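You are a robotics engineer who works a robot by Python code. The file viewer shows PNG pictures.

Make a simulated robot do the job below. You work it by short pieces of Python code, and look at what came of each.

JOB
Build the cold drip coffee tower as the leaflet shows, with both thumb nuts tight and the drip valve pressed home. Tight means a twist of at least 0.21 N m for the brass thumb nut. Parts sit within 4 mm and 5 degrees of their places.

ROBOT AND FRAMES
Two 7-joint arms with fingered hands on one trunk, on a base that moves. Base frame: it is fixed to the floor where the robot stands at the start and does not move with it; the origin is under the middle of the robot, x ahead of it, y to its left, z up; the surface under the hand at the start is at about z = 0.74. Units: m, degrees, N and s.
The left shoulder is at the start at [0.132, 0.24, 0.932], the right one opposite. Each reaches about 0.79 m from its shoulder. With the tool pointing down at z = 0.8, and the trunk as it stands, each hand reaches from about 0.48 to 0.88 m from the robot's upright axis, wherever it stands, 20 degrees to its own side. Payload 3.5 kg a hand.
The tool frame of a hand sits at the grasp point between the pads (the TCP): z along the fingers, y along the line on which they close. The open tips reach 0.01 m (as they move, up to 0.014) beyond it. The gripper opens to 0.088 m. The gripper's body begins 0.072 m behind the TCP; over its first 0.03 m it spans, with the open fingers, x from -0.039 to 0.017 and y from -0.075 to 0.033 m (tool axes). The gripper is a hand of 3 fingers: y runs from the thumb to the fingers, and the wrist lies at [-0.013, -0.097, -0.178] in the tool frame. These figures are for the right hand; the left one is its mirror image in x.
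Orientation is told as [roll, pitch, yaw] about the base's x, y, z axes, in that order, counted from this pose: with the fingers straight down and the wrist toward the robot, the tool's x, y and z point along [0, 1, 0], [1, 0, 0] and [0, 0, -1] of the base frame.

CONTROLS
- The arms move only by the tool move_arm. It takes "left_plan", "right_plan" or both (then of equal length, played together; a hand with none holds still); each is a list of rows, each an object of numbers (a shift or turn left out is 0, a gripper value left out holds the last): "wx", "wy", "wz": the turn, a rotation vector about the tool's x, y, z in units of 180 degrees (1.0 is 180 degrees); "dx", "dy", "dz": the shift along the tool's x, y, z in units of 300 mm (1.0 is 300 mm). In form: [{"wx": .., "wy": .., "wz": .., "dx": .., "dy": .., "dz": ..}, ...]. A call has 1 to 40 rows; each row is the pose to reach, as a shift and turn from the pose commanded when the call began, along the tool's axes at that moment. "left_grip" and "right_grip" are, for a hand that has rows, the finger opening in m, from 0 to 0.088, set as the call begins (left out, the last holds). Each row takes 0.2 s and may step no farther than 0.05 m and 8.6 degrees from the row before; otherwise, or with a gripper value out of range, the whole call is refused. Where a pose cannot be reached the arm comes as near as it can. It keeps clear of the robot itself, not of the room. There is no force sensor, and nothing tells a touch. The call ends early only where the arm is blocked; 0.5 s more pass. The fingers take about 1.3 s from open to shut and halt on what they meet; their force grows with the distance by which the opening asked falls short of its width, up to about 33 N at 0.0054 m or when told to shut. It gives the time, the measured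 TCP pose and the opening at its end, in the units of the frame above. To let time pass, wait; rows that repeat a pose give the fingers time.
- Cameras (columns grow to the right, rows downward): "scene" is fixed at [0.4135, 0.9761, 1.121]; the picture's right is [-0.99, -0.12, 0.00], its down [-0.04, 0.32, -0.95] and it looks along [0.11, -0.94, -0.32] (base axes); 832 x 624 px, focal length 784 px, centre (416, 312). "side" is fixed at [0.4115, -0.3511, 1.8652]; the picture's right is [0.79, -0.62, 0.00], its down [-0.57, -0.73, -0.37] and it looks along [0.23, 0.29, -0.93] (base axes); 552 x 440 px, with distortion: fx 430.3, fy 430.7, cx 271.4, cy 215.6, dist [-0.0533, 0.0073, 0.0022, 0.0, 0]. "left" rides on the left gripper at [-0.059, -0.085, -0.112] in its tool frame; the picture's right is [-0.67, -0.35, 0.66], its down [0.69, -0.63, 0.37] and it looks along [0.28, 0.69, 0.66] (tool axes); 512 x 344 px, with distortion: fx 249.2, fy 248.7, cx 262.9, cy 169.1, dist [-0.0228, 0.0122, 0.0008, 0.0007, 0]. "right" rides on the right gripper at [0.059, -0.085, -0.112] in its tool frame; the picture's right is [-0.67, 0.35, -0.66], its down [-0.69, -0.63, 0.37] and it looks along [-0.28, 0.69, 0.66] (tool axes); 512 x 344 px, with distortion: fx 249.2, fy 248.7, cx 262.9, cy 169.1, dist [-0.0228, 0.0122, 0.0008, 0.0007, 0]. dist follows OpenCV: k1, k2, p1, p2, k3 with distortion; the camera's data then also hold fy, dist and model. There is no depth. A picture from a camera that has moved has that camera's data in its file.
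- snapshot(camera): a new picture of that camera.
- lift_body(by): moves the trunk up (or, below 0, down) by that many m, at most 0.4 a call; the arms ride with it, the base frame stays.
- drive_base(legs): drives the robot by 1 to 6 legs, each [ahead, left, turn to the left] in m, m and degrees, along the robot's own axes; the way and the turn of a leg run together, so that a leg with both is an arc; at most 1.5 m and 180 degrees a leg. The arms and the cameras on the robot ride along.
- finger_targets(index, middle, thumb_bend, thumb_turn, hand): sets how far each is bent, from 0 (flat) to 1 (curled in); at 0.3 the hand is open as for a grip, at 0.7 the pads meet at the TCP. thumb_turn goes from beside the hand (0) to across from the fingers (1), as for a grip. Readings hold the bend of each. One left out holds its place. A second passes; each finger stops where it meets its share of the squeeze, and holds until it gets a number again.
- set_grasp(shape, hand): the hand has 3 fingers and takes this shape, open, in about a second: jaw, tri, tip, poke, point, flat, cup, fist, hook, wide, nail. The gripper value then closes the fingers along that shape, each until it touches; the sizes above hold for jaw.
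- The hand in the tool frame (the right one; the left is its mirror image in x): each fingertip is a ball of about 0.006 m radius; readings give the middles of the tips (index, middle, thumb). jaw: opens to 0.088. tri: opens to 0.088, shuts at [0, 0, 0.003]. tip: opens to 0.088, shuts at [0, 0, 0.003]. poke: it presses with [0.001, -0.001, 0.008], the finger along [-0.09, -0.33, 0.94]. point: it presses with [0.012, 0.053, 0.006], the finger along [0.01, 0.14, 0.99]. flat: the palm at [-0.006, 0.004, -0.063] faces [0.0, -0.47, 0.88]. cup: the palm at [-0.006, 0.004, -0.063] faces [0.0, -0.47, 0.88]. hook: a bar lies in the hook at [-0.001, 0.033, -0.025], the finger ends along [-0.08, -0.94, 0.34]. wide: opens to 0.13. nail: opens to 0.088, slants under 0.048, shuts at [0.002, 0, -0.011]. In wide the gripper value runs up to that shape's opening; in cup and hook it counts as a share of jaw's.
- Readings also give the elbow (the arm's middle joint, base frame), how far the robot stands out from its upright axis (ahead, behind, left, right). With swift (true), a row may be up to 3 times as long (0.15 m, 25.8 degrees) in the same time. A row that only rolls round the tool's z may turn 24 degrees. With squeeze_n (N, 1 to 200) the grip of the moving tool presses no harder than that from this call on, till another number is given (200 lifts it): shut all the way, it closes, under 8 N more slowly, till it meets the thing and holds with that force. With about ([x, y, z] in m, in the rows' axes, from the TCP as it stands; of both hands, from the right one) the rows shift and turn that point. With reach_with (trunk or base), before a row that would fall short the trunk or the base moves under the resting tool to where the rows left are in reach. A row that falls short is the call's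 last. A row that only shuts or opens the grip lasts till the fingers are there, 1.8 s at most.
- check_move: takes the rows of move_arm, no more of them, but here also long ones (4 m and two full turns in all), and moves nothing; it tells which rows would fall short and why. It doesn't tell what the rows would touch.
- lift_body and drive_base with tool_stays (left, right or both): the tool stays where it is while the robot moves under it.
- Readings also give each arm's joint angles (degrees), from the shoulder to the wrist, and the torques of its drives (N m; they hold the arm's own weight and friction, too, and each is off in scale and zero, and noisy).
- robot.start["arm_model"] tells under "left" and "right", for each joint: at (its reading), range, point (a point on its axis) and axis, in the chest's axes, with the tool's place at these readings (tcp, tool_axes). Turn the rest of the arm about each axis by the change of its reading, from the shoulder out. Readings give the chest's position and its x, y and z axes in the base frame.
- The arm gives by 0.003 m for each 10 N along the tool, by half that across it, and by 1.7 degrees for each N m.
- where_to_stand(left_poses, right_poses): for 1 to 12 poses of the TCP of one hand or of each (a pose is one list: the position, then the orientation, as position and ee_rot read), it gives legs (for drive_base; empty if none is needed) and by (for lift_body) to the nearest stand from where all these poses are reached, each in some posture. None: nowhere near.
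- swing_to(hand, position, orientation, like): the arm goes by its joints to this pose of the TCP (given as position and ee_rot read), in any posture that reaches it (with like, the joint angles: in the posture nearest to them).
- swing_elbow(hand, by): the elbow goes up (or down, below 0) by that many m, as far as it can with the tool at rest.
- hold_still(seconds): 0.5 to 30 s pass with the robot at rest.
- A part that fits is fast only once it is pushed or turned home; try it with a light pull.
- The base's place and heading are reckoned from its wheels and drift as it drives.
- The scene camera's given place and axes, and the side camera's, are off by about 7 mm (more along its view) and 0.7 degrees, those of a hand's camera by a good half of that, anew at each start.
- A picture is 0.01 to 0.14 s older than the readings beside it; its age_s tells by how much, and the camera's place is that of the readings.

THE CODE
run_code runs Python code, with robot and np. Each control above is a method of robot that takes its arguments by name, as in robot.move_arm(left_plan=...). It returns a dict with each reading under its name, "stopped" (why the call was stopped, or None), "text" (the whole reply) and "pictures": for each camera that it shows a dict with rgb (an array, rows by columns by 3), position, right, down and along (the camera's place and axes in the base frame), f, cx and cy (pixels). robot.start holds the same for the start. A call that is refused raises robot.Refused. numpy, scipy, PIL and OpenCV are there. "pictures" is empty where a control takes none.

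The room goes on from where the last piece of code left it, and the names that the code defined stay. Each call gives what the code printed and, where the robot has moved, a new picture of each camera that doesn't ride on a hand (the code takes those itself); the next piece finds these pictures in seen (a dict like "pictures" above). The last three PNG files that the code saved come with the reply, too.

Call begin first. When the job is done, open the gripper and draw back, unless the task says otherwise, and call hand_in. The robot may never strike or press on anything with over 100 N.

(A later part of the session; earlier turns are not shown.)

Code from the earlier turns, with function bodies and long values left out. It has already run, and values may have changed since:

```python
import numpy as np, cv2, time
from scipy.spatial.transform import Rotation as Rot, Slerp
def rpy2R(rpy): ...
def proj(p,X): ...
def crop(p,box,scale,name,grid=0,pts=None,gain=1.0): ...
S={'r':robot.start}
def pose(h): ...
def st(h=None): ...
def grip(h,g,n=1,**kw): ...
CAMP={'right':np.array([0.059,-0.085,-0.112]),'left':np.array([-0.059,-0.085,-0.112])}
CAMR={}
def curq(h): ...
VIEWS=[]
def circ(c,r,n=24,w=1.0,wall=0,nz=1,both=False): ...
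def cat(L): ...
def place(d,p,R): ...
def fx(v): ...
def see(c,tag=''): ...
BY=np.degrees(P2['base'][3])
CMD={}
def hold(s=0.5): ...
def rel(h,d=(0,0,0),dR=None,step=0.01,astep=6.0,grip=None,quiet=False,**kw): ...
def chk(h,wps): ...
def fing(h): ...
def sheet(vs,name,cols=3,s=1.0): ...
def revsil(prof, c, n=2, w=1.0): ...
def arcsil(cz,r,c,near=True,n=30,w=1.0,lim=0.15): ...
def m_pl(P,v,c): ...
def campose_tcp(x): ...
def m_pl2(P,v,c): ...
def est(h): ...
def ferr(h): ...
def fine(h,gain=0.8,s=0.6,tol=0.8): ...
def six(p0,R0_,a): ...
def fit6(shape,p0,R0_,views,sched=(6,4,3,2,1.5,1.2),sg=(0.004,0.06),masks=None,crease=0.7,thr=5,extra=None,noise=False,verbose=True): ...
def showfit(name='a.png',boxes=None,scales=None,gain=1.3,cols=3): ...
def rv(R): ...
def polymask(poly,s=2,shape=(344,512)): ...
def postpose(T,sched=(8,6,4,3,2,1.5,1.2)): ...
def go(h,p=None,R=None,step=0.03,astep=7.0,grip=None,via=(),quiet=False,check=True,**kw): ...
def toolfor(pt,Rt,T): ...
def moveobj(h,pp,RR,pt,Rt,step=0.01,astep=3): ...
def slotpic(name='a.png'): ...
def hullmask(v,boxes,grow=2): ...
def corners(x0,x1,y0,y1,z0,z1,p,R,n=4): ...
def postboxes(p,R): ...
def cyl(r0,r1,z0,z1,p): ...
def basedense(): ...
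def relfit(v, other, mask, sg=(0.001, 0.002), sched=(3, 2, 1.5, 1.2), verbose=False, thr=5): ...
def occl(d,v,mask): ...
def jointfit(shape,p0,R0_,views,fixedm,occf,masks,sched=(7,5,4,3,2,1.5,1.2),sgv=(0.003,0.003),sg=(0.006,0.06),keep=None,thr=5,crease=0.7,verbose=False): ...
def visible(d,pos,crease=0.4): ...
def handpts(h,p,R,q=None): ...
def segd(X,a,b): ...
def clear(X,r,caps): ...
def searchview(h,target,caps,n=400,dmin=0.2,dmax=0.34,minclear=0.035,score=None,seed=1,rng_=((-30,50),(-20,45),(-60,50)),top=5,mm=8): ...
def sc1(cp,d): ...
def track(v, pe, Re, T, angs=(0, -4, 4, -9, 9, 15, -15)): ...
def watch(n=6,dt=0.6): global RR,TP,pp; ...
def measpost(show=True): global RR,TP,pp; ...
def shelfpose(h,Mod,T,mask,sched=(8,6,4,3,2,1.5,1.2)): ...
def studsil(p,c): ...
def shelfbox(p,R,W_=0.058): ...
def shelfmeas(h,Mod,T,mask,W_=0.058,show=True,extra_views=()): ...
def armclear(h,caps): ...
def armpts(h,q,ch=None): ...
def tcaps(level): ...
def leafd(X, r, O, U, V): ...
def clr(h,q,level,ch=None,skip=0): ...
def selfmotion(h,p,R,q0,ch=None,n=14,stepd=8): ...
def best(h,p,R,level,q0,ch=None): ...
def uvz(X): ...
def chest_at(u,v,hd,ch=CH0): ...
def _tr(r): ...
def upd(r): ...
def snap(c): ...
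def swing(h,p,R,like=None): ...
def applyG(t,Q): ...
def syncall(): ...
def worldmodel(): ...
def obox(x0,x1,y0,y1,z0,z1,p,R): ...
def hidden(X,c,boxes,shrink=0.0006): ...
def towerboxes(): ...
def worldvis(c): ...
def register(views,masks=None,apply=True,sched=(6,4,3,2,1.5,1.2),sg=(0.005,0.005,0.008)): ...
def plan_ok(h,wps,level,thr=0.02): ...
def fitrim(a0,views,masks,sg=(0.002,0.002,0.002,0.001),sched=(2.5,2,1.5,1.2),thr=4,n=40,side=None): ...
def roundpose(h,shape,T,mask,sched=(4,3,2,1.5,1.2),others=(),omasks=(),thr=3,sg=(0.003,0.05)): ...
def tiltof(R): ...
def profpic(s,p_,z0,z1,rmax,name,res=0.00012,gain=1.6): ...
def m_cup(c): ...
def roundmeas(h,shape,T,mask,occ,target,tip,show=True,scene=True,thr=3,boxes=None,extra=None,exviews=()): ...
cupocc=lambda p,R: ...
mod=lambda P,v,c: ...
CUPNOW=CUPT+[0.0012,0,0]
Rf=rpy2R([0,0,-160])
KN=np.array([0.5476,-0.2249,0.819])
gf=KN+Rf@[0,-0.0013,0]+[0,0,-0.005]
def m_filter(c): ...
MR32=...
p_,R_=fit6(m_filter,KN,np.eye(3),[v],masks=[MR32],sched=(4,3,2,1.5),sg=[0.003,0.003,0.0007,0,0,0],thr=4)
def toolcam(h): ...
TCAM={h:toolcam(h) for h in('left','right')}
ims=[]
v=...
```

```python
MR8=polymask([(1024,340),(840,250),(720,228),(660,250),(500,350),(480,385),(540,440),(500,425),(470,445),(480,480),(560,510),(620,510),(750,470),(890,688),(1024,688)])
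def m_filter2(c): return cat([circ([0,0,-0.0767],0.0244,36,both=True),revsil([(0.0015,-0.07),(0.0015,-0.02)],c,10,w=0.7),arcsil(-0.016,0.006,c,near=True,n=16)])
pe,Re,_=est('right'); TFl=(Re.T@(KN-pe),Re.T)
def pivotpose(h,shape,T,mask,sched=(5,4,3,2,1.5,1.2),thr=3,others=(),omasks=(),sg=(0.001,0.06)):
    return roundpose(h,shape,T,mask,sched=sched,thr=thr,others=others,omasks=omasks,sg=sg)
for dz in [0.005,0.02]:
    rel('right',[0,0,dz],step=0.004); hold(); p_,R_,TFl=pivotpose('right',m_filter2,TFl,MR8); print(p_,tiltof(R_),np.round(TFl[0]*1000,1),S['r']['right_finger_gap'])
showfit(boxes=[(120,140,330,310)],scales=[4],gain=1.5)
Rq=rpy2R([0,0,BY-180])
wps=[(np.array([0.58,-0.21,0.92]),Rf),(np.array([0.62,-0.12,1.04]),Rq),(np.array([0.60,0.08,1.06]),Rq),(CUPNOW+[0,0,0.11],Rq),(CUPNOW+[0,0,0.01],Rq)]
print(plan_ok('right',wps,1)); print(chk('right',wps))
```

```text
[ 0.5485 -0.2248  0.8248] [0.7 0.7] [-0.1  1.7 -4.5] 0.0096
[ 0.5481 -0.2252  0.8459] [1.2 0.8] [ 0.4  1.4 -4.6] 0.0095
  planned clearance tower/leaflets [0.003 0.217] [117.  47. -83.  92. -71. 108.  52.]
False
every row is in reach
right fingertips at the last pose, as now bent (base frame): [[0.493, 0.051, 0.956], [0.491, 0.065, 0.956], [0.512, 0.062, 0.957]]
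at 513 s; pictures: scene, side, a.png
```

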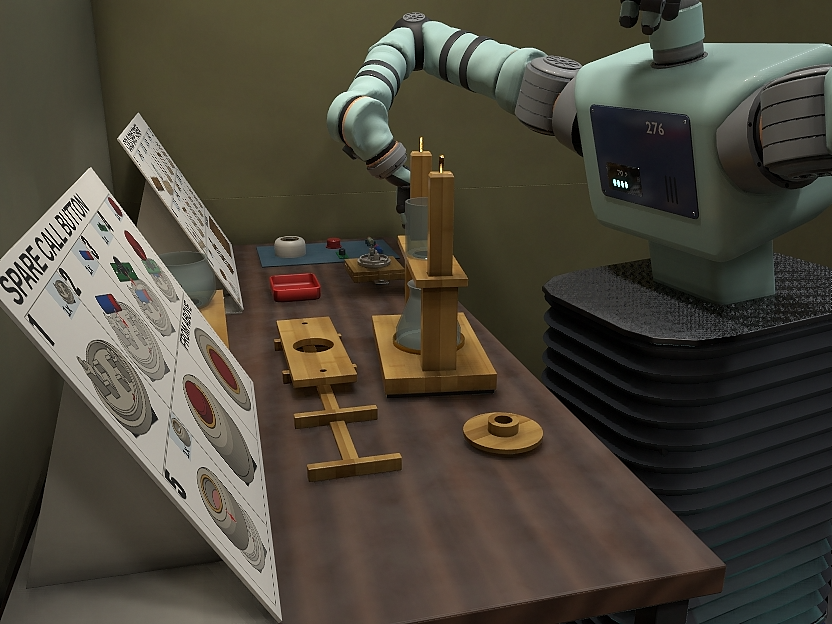

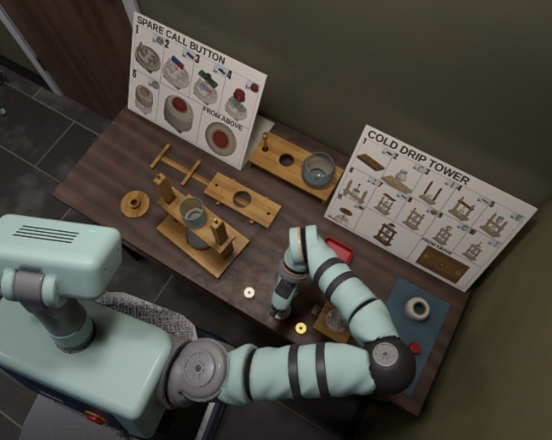

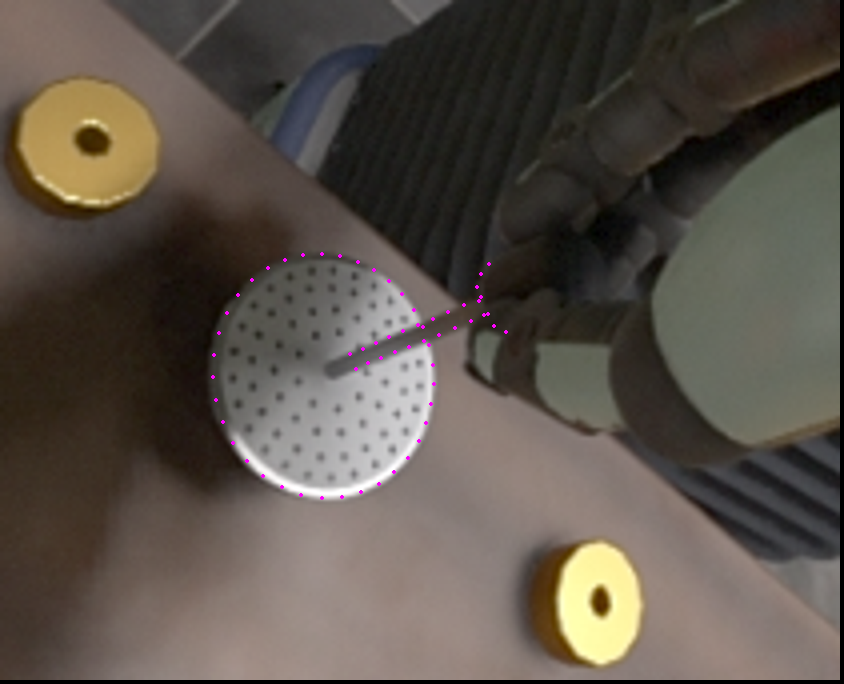

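```python
if plan_ok('right',wps,0,0.015):
    for p,R in wps[:4]: go('right',p,R,step=0.015); print(clr('right',curq('right'),0))
    hold(0.8); st('right')
    FILT=CUPNOW+[0,0,-0.0635+0.079]
    focc=lambda p,R: [cyl(.025,.025,-.079,-.076,p)]
    cupm=lambda c: place(circ([0,0,0],0.029,40,both=True),CUPNOW,np.eye(3))
    p_,R_,TFl=roundmeas('right',m_filter2,TFl,MR8,focc,FILT,-0.077,extra=cupm)
```

```text
planned clearance tower/leaflets [0.022 0.217] [117.  47. -83.  92. -71. 108.  52.]
(np.float64(0.1415988355772541), np.float64(0.2542384588319309))
(np.float64(0.09715128931068626), np.float64(0.2555934257209405))
(np.float64(0.06893175953741877), np.float64(0.2220623102149136))
(np.float64(0.07496418952724741), np.float64(0.30157718302054215))
right p [0.5048, 0.0609, 1.057] rpy [0.0, 0.0, -166.531] gap 0.0096 tri bend [0.66, 0.66, 0.66, 1.0] 
   q [129.3, 48.7, -84.2, 85.3, -66.9, 120.6, 46.0] tq [13.56, 3.74, 5.38, -1.81, 0.36, 0.32, 0.04] elb [0.598, -0.194, 1.201]
   t 523.8 base [0.1182, -0.1296, 31.6] chest [0.1692, -0.0999, 1.0462]
top [-2.4 -1.7 98.6] tip [ 1.1  2.  98.8] tilt [ 2.7 -2.6] corr [-1.4 -0.8 -1.4] inhand [-0.3  2.4 -5.2] sd [0.5 0.4 0.2] gap 0.0096
at 524 s; pictures: scene, side, a.png
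```

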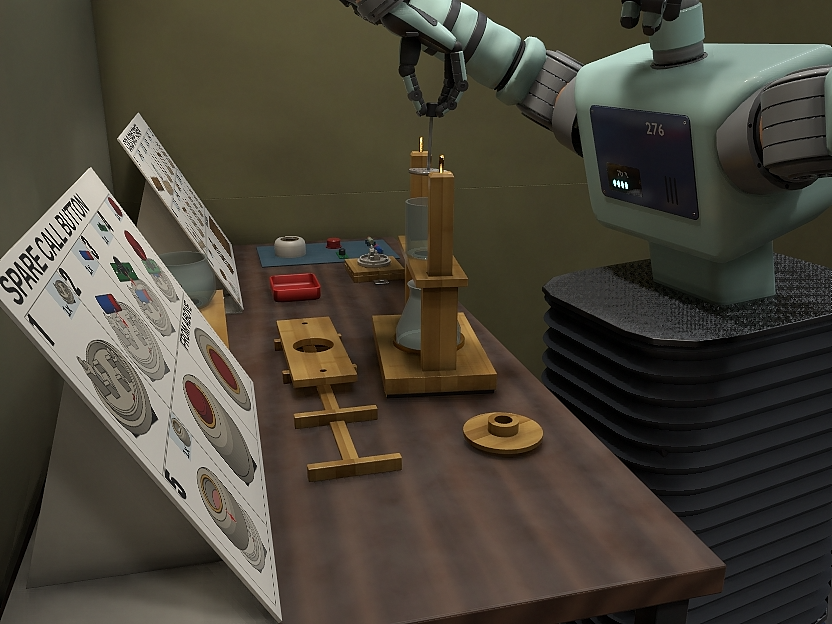

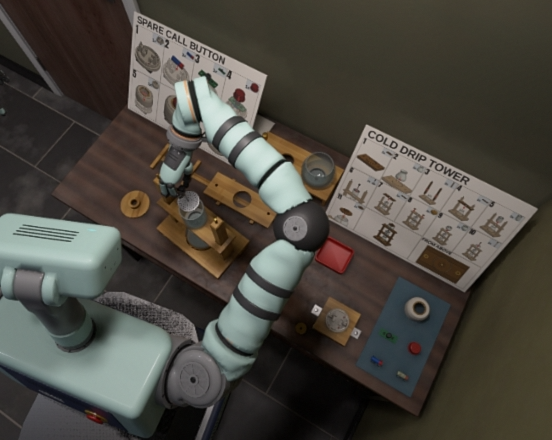

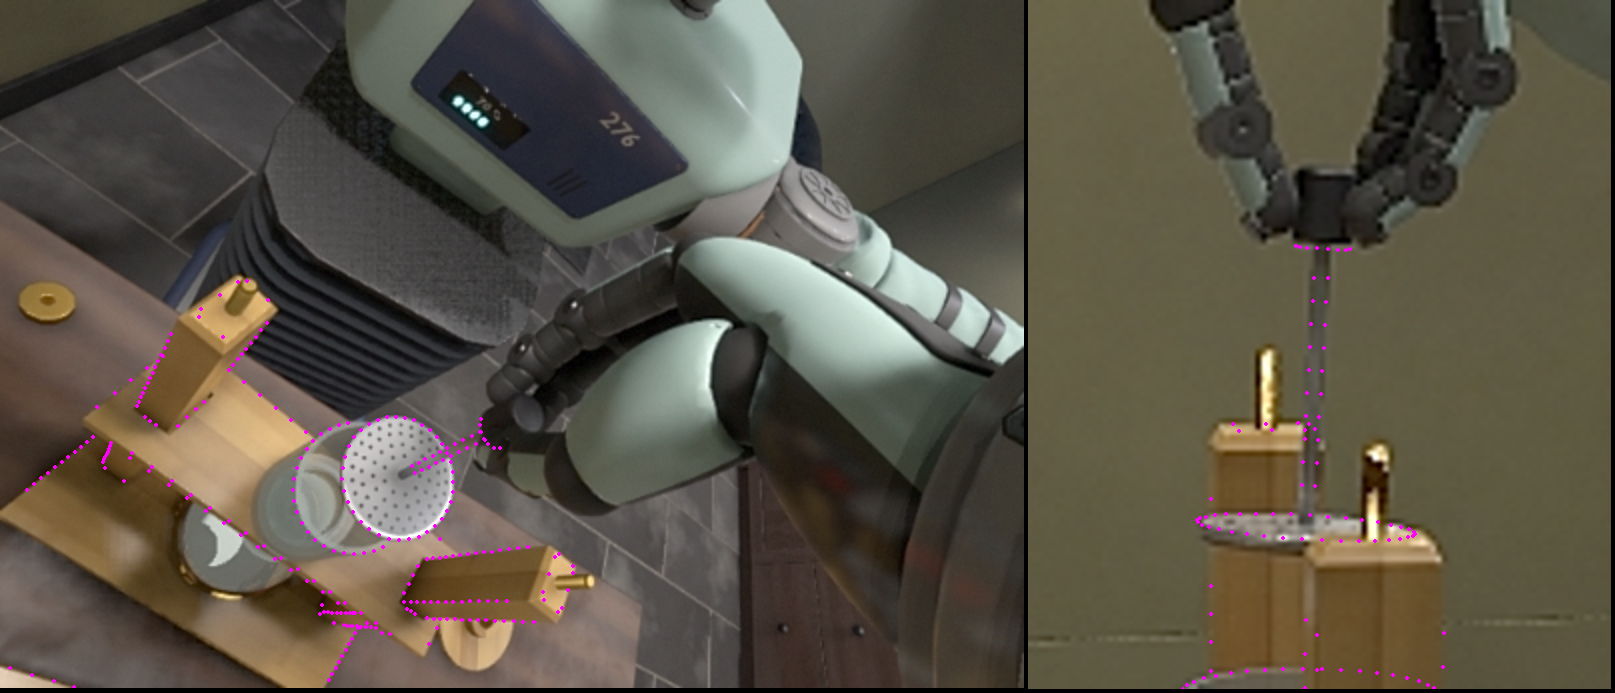

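```python
def upright(R): 
    z=R[:,2]; ax=np.cross(z,[0,0,1]); n=np.linalg.norm(ax)
    return (np.eye(3) if n<1e-9 else Rot.from_rotvec(ax/n*np.arcsin(n)).as_matrix())@R
moveobj('right',p_,R_,FILT+[0,0,0.085],upright(R_),step=0.005,astep=1.5); rel('right',[0,0,-0.016],step=0.004); hold(0.8)
for k in range(3):
    p_,R_,TFl=roundmeas('right',m_filter2,TFl,MR8,focc,FILT,-0.077,extra=cupm)
    e=FILT-(p_+R_@[0,0,-0.077]+[0,0,0.077])
    if np.linalg.norm(e[:2])<0.0009: break
    rel('right',[e[0],e[1],0],quiet=True); hold(0.8)
```

```text
top [-0.1 -0.6 70.3] tip [ 0.2  0.3 70.3] tilt [ 0.7 -0.3] corr [-0.1  0.2 -0.3] inhand [ 0.6  2.4 -5.8] sd [0.5 0.4 0.2] gap 0.0096
at 527 s; pictures: scene, side, a.png
```

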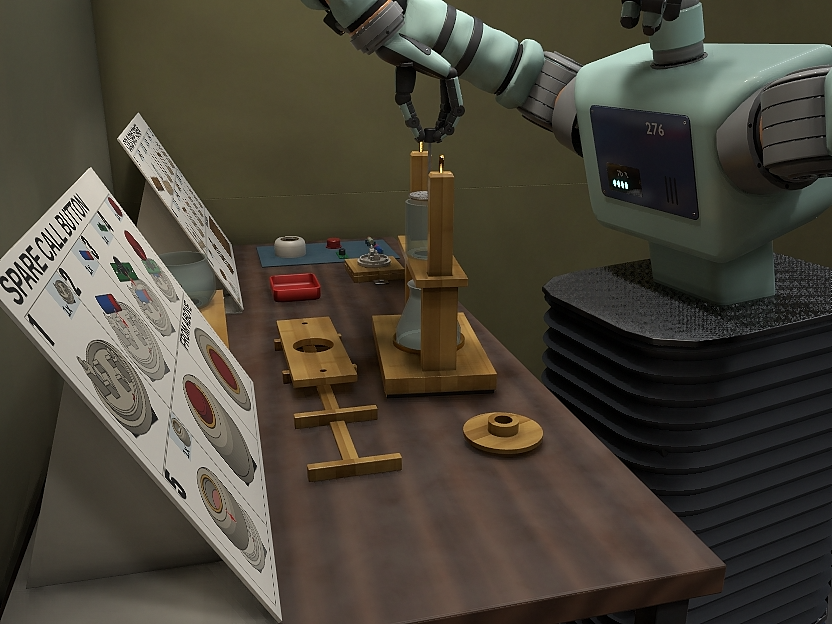

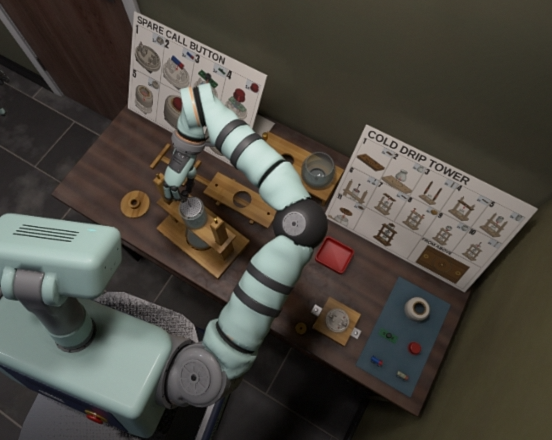

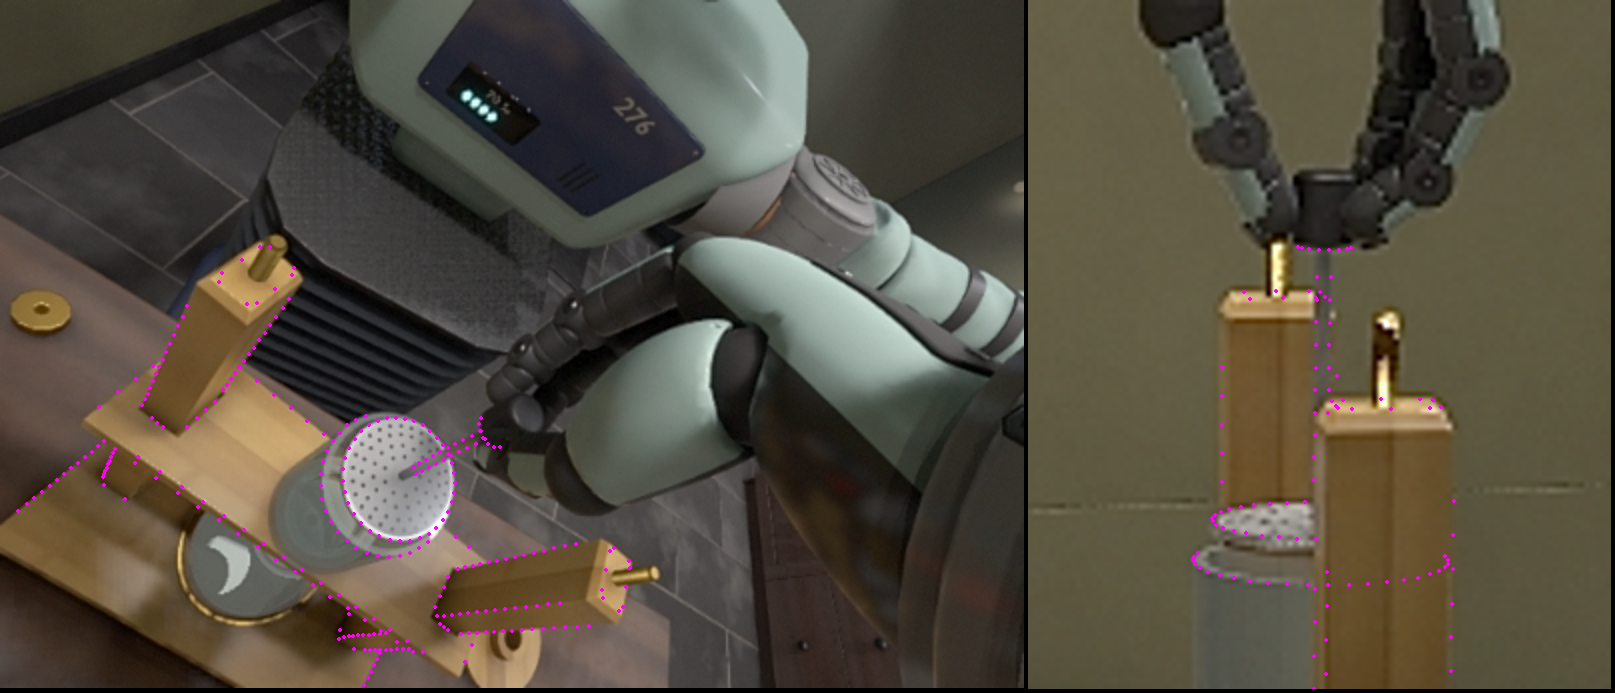

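```python
import inspect
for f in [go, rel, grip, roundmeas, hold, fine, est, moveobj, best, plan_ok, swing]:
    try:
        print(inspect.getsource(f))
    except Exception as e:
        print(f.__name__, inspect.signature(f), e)
print(st('right') if callable(st) else None)
```

```text
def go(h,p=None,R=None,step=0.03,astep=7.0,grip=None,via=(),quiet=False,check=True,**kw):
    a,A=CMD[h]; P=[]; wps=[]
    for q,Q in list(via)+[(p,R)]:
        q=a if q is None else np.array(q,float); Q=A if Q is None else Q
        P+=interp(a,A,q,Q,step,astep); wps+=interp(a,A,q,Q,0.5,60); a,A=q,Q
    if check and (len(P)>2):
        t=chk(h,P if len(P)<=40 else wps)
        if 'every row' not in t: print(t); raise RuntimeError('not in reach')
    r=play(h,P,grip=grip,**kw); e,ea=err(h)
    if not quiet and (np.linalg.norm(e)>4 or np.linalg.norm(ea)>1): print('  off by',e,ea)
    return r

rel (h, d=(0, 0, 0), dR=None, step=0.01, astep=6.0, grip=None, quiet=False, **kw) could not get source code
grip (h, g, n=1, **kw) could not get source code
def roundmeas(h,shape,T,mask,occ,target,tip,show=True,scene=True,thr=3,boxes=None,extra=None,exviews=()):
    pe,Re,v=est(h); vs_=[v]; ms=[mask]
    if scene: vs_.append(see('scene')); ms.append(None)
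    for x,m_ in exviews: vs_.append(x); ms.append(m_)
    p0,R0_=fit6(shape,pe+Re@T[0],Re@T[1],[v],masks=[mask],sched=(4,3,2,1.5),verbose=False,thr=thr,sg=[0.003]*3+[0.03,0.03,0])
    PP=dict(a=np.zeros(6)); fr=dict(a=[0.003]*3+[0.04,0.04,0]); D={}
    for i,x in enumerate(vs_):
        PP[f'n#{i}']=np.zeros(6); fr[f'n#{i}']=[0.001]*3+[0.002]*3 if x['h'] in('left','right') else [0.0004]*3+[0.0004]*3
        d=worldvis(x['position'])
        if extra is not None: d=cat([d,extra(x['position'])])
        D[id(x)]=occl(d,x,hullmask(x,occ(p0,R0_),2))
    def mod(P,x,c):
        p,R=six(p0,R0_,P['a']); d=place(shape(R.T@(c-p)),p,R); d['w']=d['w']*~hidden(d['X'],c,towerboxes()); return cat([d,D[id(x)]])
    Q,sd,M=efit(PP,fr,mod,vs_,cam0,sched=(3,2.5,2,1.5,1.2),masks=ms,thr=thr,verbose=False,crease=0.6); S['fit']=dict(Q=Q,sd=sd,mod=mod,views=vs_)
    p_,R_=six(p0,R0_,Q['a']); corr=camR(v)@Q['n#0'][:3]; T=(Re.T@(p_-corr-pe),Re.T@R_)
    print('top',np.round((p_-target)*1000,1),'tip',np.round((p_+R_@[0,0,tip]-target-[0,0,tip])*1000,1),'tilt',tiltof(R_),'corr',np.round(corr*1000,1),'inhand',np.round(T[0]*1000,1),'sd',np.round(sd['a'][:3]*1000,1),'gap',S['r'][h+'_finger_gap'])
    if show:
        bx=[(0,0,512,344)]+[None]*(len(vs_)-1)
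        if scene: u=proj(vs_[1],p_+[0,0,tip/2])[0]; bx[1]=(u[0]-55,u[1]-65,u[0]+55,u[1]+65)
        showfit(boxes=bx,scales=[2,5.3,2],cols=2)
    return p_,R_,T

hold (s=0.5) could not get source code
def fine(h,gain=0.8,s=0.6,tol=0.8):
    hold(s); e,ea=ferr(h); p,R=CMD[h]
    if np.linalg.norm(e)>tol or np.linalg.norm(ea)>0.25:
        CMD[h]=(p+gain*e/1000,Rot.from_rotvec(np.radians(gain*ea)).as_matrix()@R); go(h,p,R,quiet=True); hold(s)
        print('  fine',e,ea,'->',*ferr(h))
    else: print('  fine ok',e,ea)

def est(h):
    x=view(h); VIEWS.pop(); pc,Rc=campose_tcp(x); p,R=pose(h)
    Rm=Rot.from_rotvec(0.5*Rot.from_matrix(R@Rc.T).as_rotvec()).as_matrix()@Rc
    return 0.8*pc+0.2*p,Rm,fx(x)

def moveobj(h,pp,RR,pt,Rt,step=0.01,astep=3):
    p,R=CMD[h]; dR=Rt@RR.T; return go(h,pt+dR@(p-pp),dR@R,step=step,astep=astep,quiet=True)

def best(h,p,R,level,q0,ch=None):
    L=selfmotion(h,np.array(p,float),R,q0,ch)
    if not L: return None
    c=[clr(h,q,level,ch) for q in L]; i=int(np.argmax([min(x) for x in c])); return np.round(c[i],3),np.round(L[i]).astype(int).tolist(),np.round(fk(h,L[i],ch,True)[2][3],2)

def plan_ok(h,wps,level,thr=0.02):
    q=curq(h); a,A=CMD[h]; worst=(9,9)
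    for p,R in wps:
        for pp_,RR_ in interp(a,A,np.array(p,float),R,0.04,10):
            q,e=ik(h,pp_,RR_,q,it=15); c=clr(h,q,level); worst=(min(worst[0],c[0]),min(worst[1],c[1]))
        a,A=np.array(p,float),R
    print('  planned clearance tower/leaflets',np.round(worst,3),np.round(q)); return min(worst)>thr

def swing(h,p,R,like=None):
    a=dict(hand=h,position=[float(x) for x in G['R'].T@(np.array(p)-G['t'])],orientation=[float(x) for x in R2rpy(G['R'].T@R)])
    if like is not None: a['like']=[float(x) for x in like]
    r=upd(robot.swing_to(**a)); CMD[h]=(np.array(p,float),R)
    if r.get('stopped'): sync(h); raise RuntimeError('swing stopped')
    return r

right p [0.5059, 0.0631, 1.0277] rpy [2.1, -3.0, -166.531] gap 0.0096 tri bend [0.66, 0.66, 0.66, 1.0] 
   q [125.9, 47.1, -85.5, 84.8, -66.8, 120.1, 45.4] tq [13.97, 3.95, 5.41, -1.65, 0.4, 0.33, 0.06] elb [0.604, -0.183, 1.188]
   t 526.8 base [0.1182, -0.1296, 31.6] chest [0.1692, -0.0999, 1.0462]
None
at 527 s; pictures: none, as the robot has not moved
```

```python
rel('right',(0,0.0003,-0.012),step=0.004); hold(0.5)
p_,R_,TFl=roundmeas('right',m_filter2,TFl,MR8,focc,FILT,-0.077,extra=cupm)
```

```text
top [ 0.3 -0.4 58.1] tip [ 0.  -1.2 58.1] tilt [-0.6  0.2] corr [-0.8 -0.5 -1.1] inhand [ 1.   2.1 -6.5] sd [0.5 0.4 0.3] gap 0.0096
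at 528 s; pictures: scene, side, a.png
```

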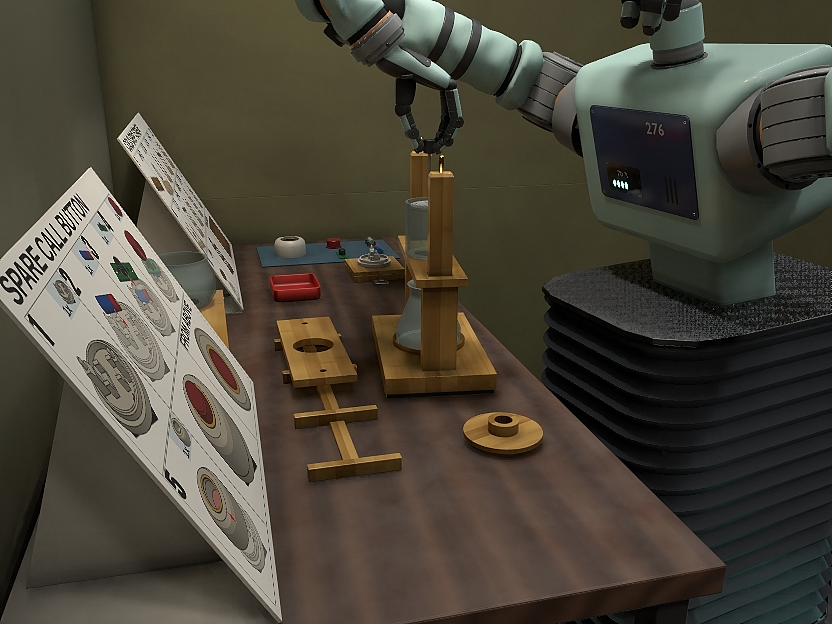

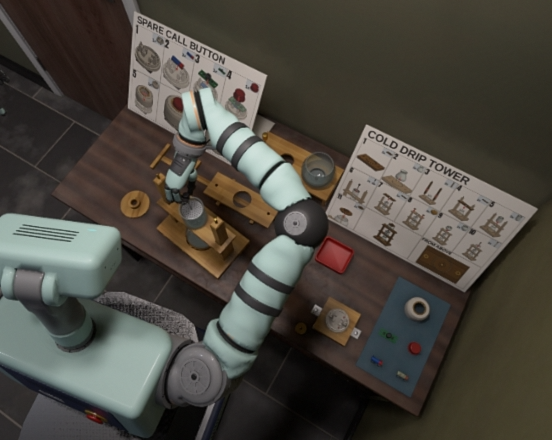

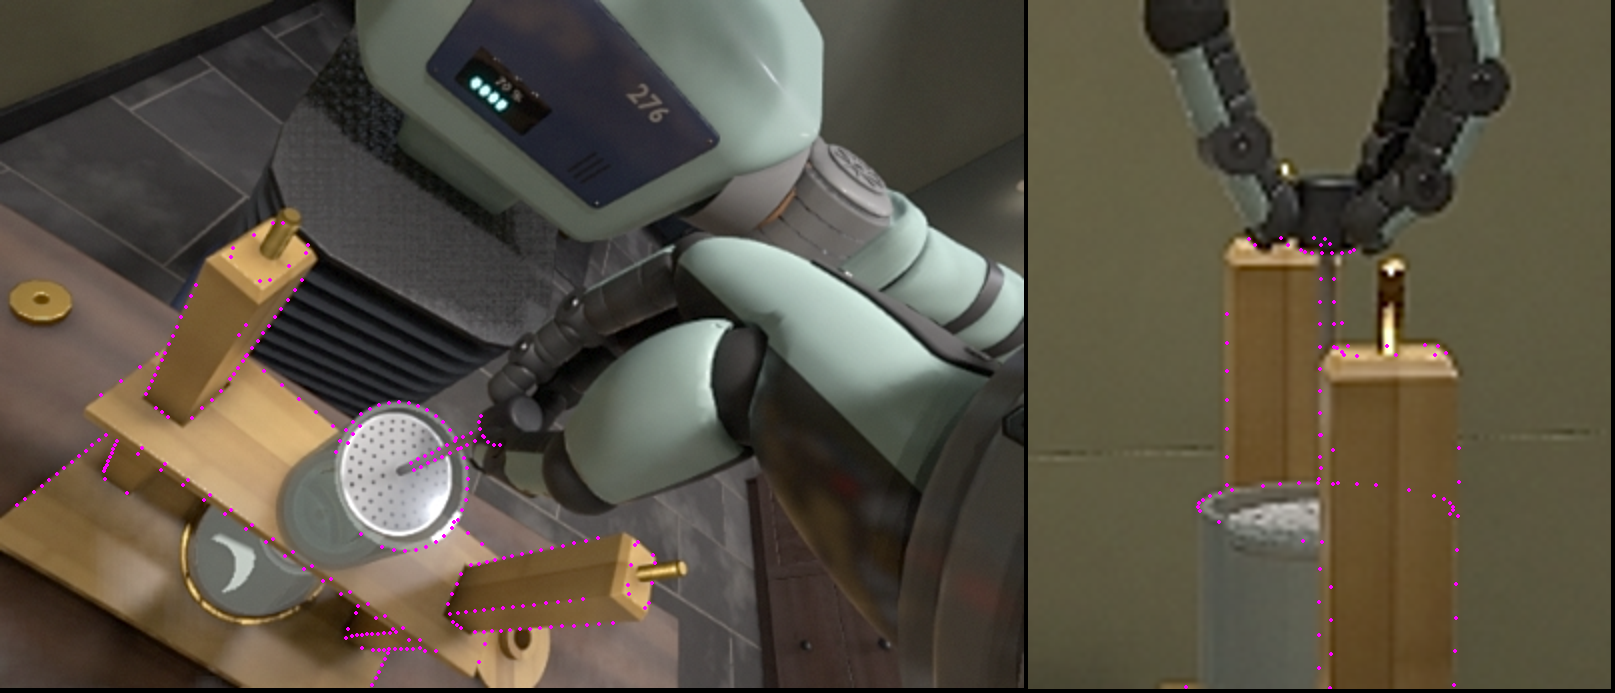

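```python
rel('right',(0,0.0005,-0.022),step=0.004); hold(0.5)
p_,R_,TFl=roundmeas('right',m_filter2,TFl,MR8,focc,FILT,-0.077,extra=cupm,show=False)
rel('right',(-(p_-FILT)[0]*0.6,-(p_-FILT)[1]*0.6,-0.022),step=0.004); hold(0.5)
p_,R_,TFl=roundmeas('right',m_filter2,TFl,MR8,focc,FILT,-0.077,extra=cupm)
st('right')
```

```text
top [ 0.3  0.2 36.9] tip [-0.2 -1.2 36.9] tilt [-1.   0.4] corr [-0.6  0.3 -1. ] inhand [ 0.6  2.1 -6.2] sd [0.6 0.5 0.3] gap 0.01
top [-0.2  1.8 14.8] tip [-1.1 -0.4 14.8] tilt [-1.6  0.7] corr [-0.6 -0.3 -0.3] inhand [ 0.1  1.6 -6.1] sd [1.  0.7 0.6] gap 0.011
right p [0.5047, 0.0647, 0.9739] rpy [2.1, -2.9, -166.531] gap 0.011 tri bend [0.67, 0.67, 0.65, 1.0] 
   q [120.1, 46.5, -86.2, 88.8, -67.3, 111.8, 48.5] tq [14.39, 4.35, 5.6, -1.24, 0.4, 0.34, 0.04] elb [0.615, -0.18, 1.157]
   t 533.0 base [0.1182, -0.1296, 31.6] chest [0.1693, -0.0998, 1.0462]
at 533 s; pictures: scene, side, a.png
```

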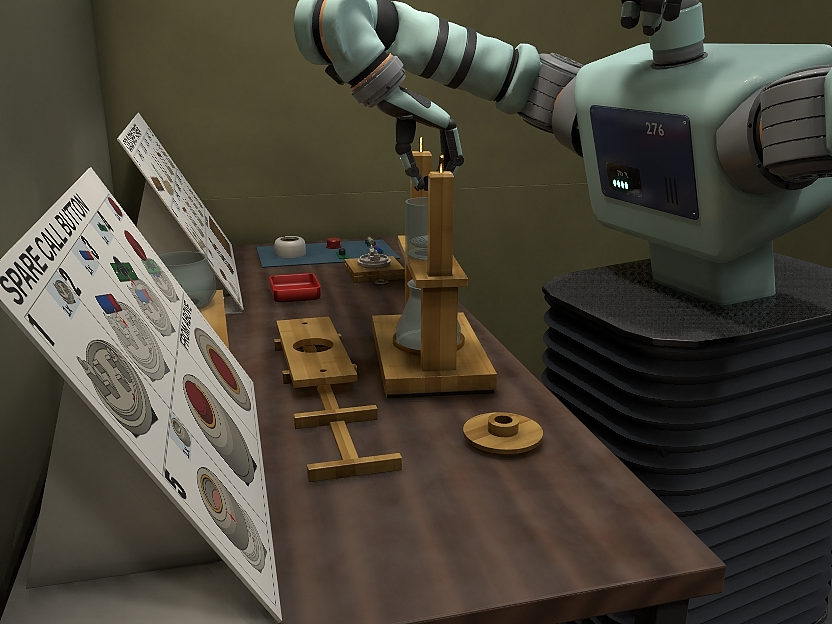

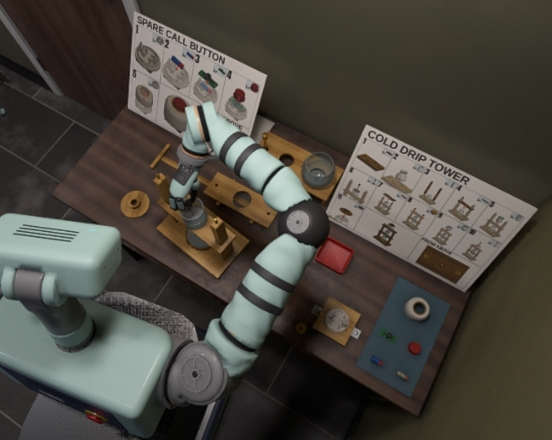

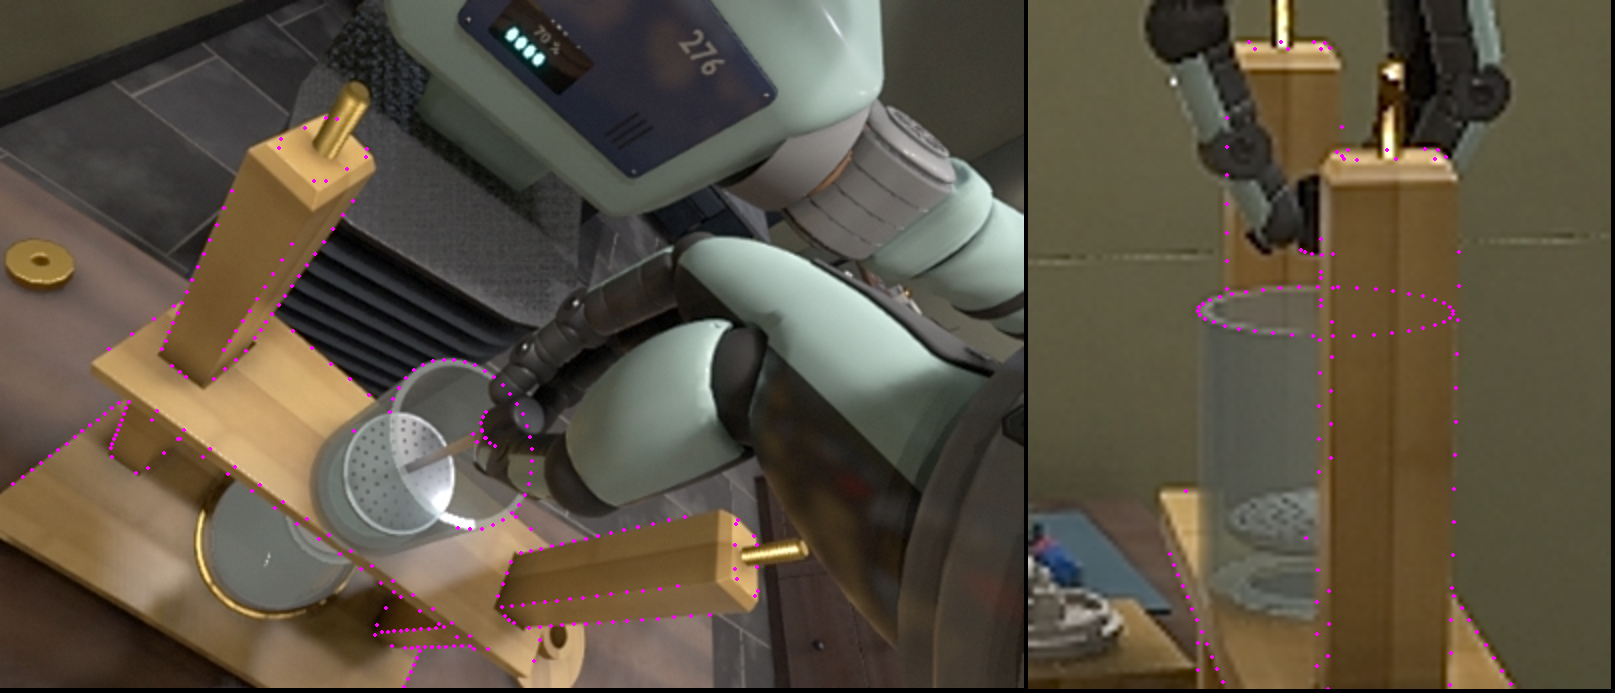

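```python
rel('right',(0.0005,-0.001,-0.010),step=0.003); hold(0.5)
p_,R_,TFl=roundmeas('right',m_filter2,TFl,MR8,focc,FILT,-0.077,extra=cupm,show=False)
print(pose('right')[0])
A=[see('scene')]
for k in range(2):
    rel('right',(0,0,-0.002),step=0.002,quiet=True); hold(0.5)
    p_,R_,TFl=roundmeas('right',m_filter2,TFl,MR8,focc,FILT,-0.077,extra=cupm,show=(k==1)); print(pose('right')[0],CMD['right'][0])
    A.append(see('scene'))
st('right')
```

```text
top [0.7 0.1 4.7] tip [-1.7  0.   4.8] tilt [-0.   1.8] corr [-1.5  0.6 -0.4] inhand [ 0.5  1.6 -6.3] sd [1.2 0.6 0.5] gap 0.0111
[0.5061 0.0628 0.9627]
top [1.1 0.2 3.5] tip [ 1.1 -0.3  3.5] tilt [-0.4  0. ] corr [-1.2 -0.2 -0.3] inhand [ 0.6  1.7 -7.1] sd [1.3 0.7 0.6] gap 0.0113
[0.5072 0.0644 0.96  ] [0.5056 0.0642 0.96  ]
top [ 0.8 -0.   3.5] tip [ 1.1 -0.4  3.5] tilt [-0.3 -0.2] corr [-1.1  0.1 -0.2] inhand [ 0.7  1.9 -7.4] sd [1.2 0.6 0.6] gap 0.0114
[0.5071 0.064  0.9597] [0.5056 0.0642 0.958 ]
right p [0.5071, 0.064, 0.9597] rpy [2.2, -2.9, -166.431] gap 0.0114 tri bend [0.67, 0.67, 0.65, 1.0] 
   q [118.8, 46.6, -86.4, 89.7, -67.6, 110.3, 48.8] tq [13.17, 3.92, 4.97, -0.95, 0.14, 0.15, 0.1] elb [0.618, -0.184, 1.153]
   t 536.7 base [0.1183, -0.1296, 31.6] chest [0.169, -0.0999, 1.0462]
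at 537 s; pictures: scene, side, a.png
```

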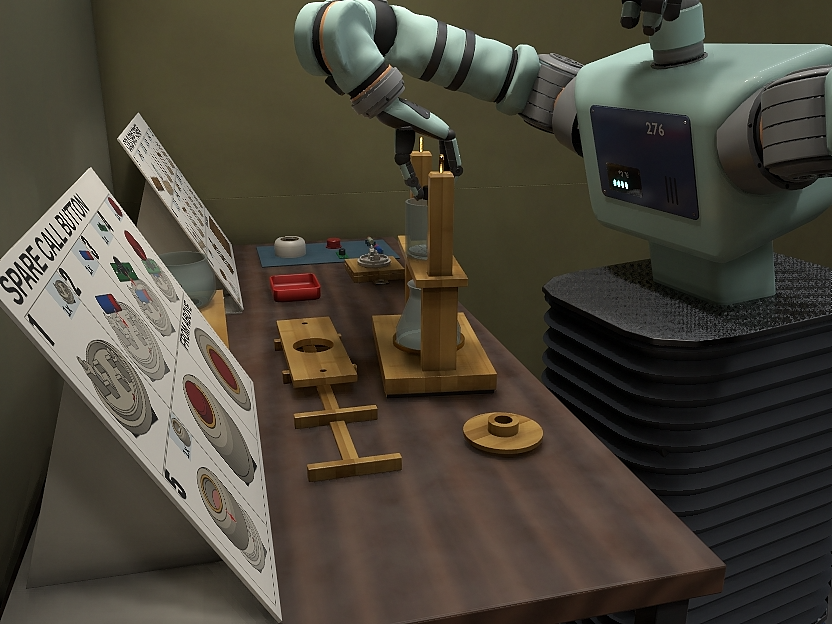

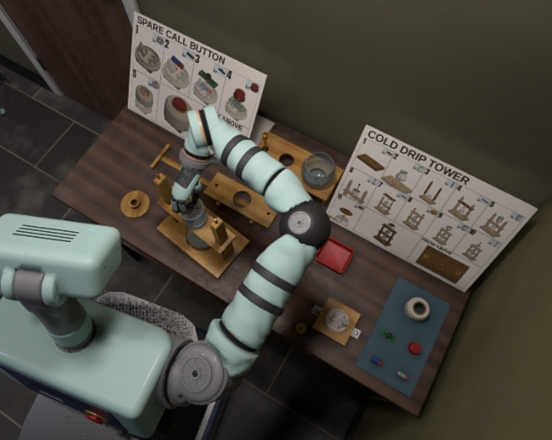

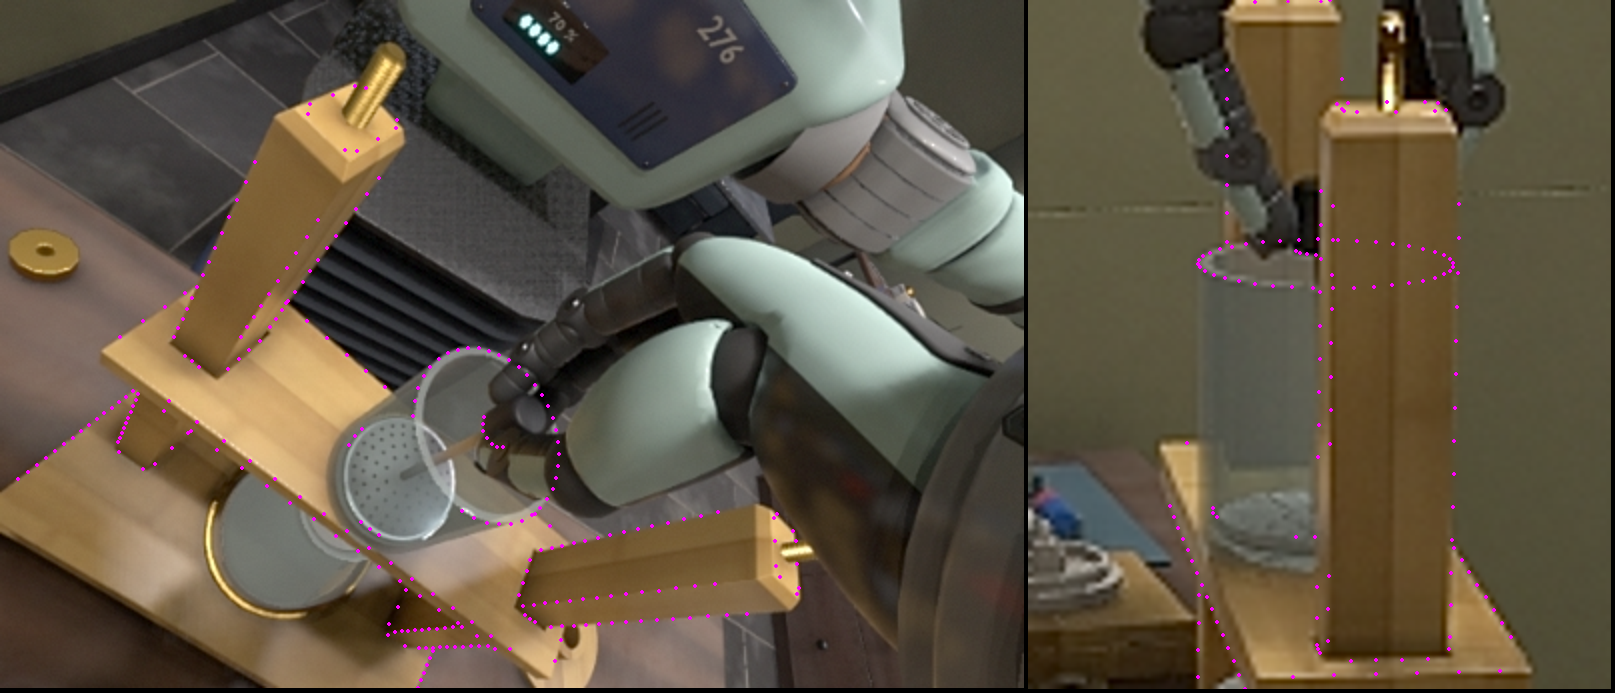

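```python
rel('right',(0,0,0.0015),step=0.002,quiet=True); hold(0.5)
grip('right',0.02,3); grip('right',0.032,3); hold(0.5)
rel('right',(0,0,0.03),step=0.006); rel('right',(0,0,0.04),step=0.015); hold(0.5)
v=see('right'); s=see('scene')
u=proj(s,FILT+[0,0,-0.04])[0]
from PIL import Image
im1=Image.fromarray(v['rgb']).resize((1024,688),Image.LANCZOS)
im2=Image.fromarray(s['rgb']).crop((int(u[0]-55),int(u[1]-65),int(u[0]+55),int(u[1]+65))).resize((582,688),Image.LANCZOS)
W=Image.new('RGB',(1610,688)); W.paste(im1,(0,0)); W.paste(im2,(1028,0)); W.save('a.png')
st('right')
```

```text
right p [0.5066, 0.0629, 1.0309] rpy [2.1, -3.1, -166.531] gap 0.0317 tri bend [0.56, 0.55, 0.57, 1.0] 
   q [125.9, 47.0, -85.6, 84.6, -66.8, 120.2, 45.1] tq [13.42, 3.88, 5.45, -1.49, 0.34, 0.3, 0.08] elb [0.607, -0.185, 1.188]
   t 544.0 base [0.1183, -0.1296, 31.6] chest [0.1696, -0.1005, 1.0461]
at 544 s; pictures: scene, side, a.png
```

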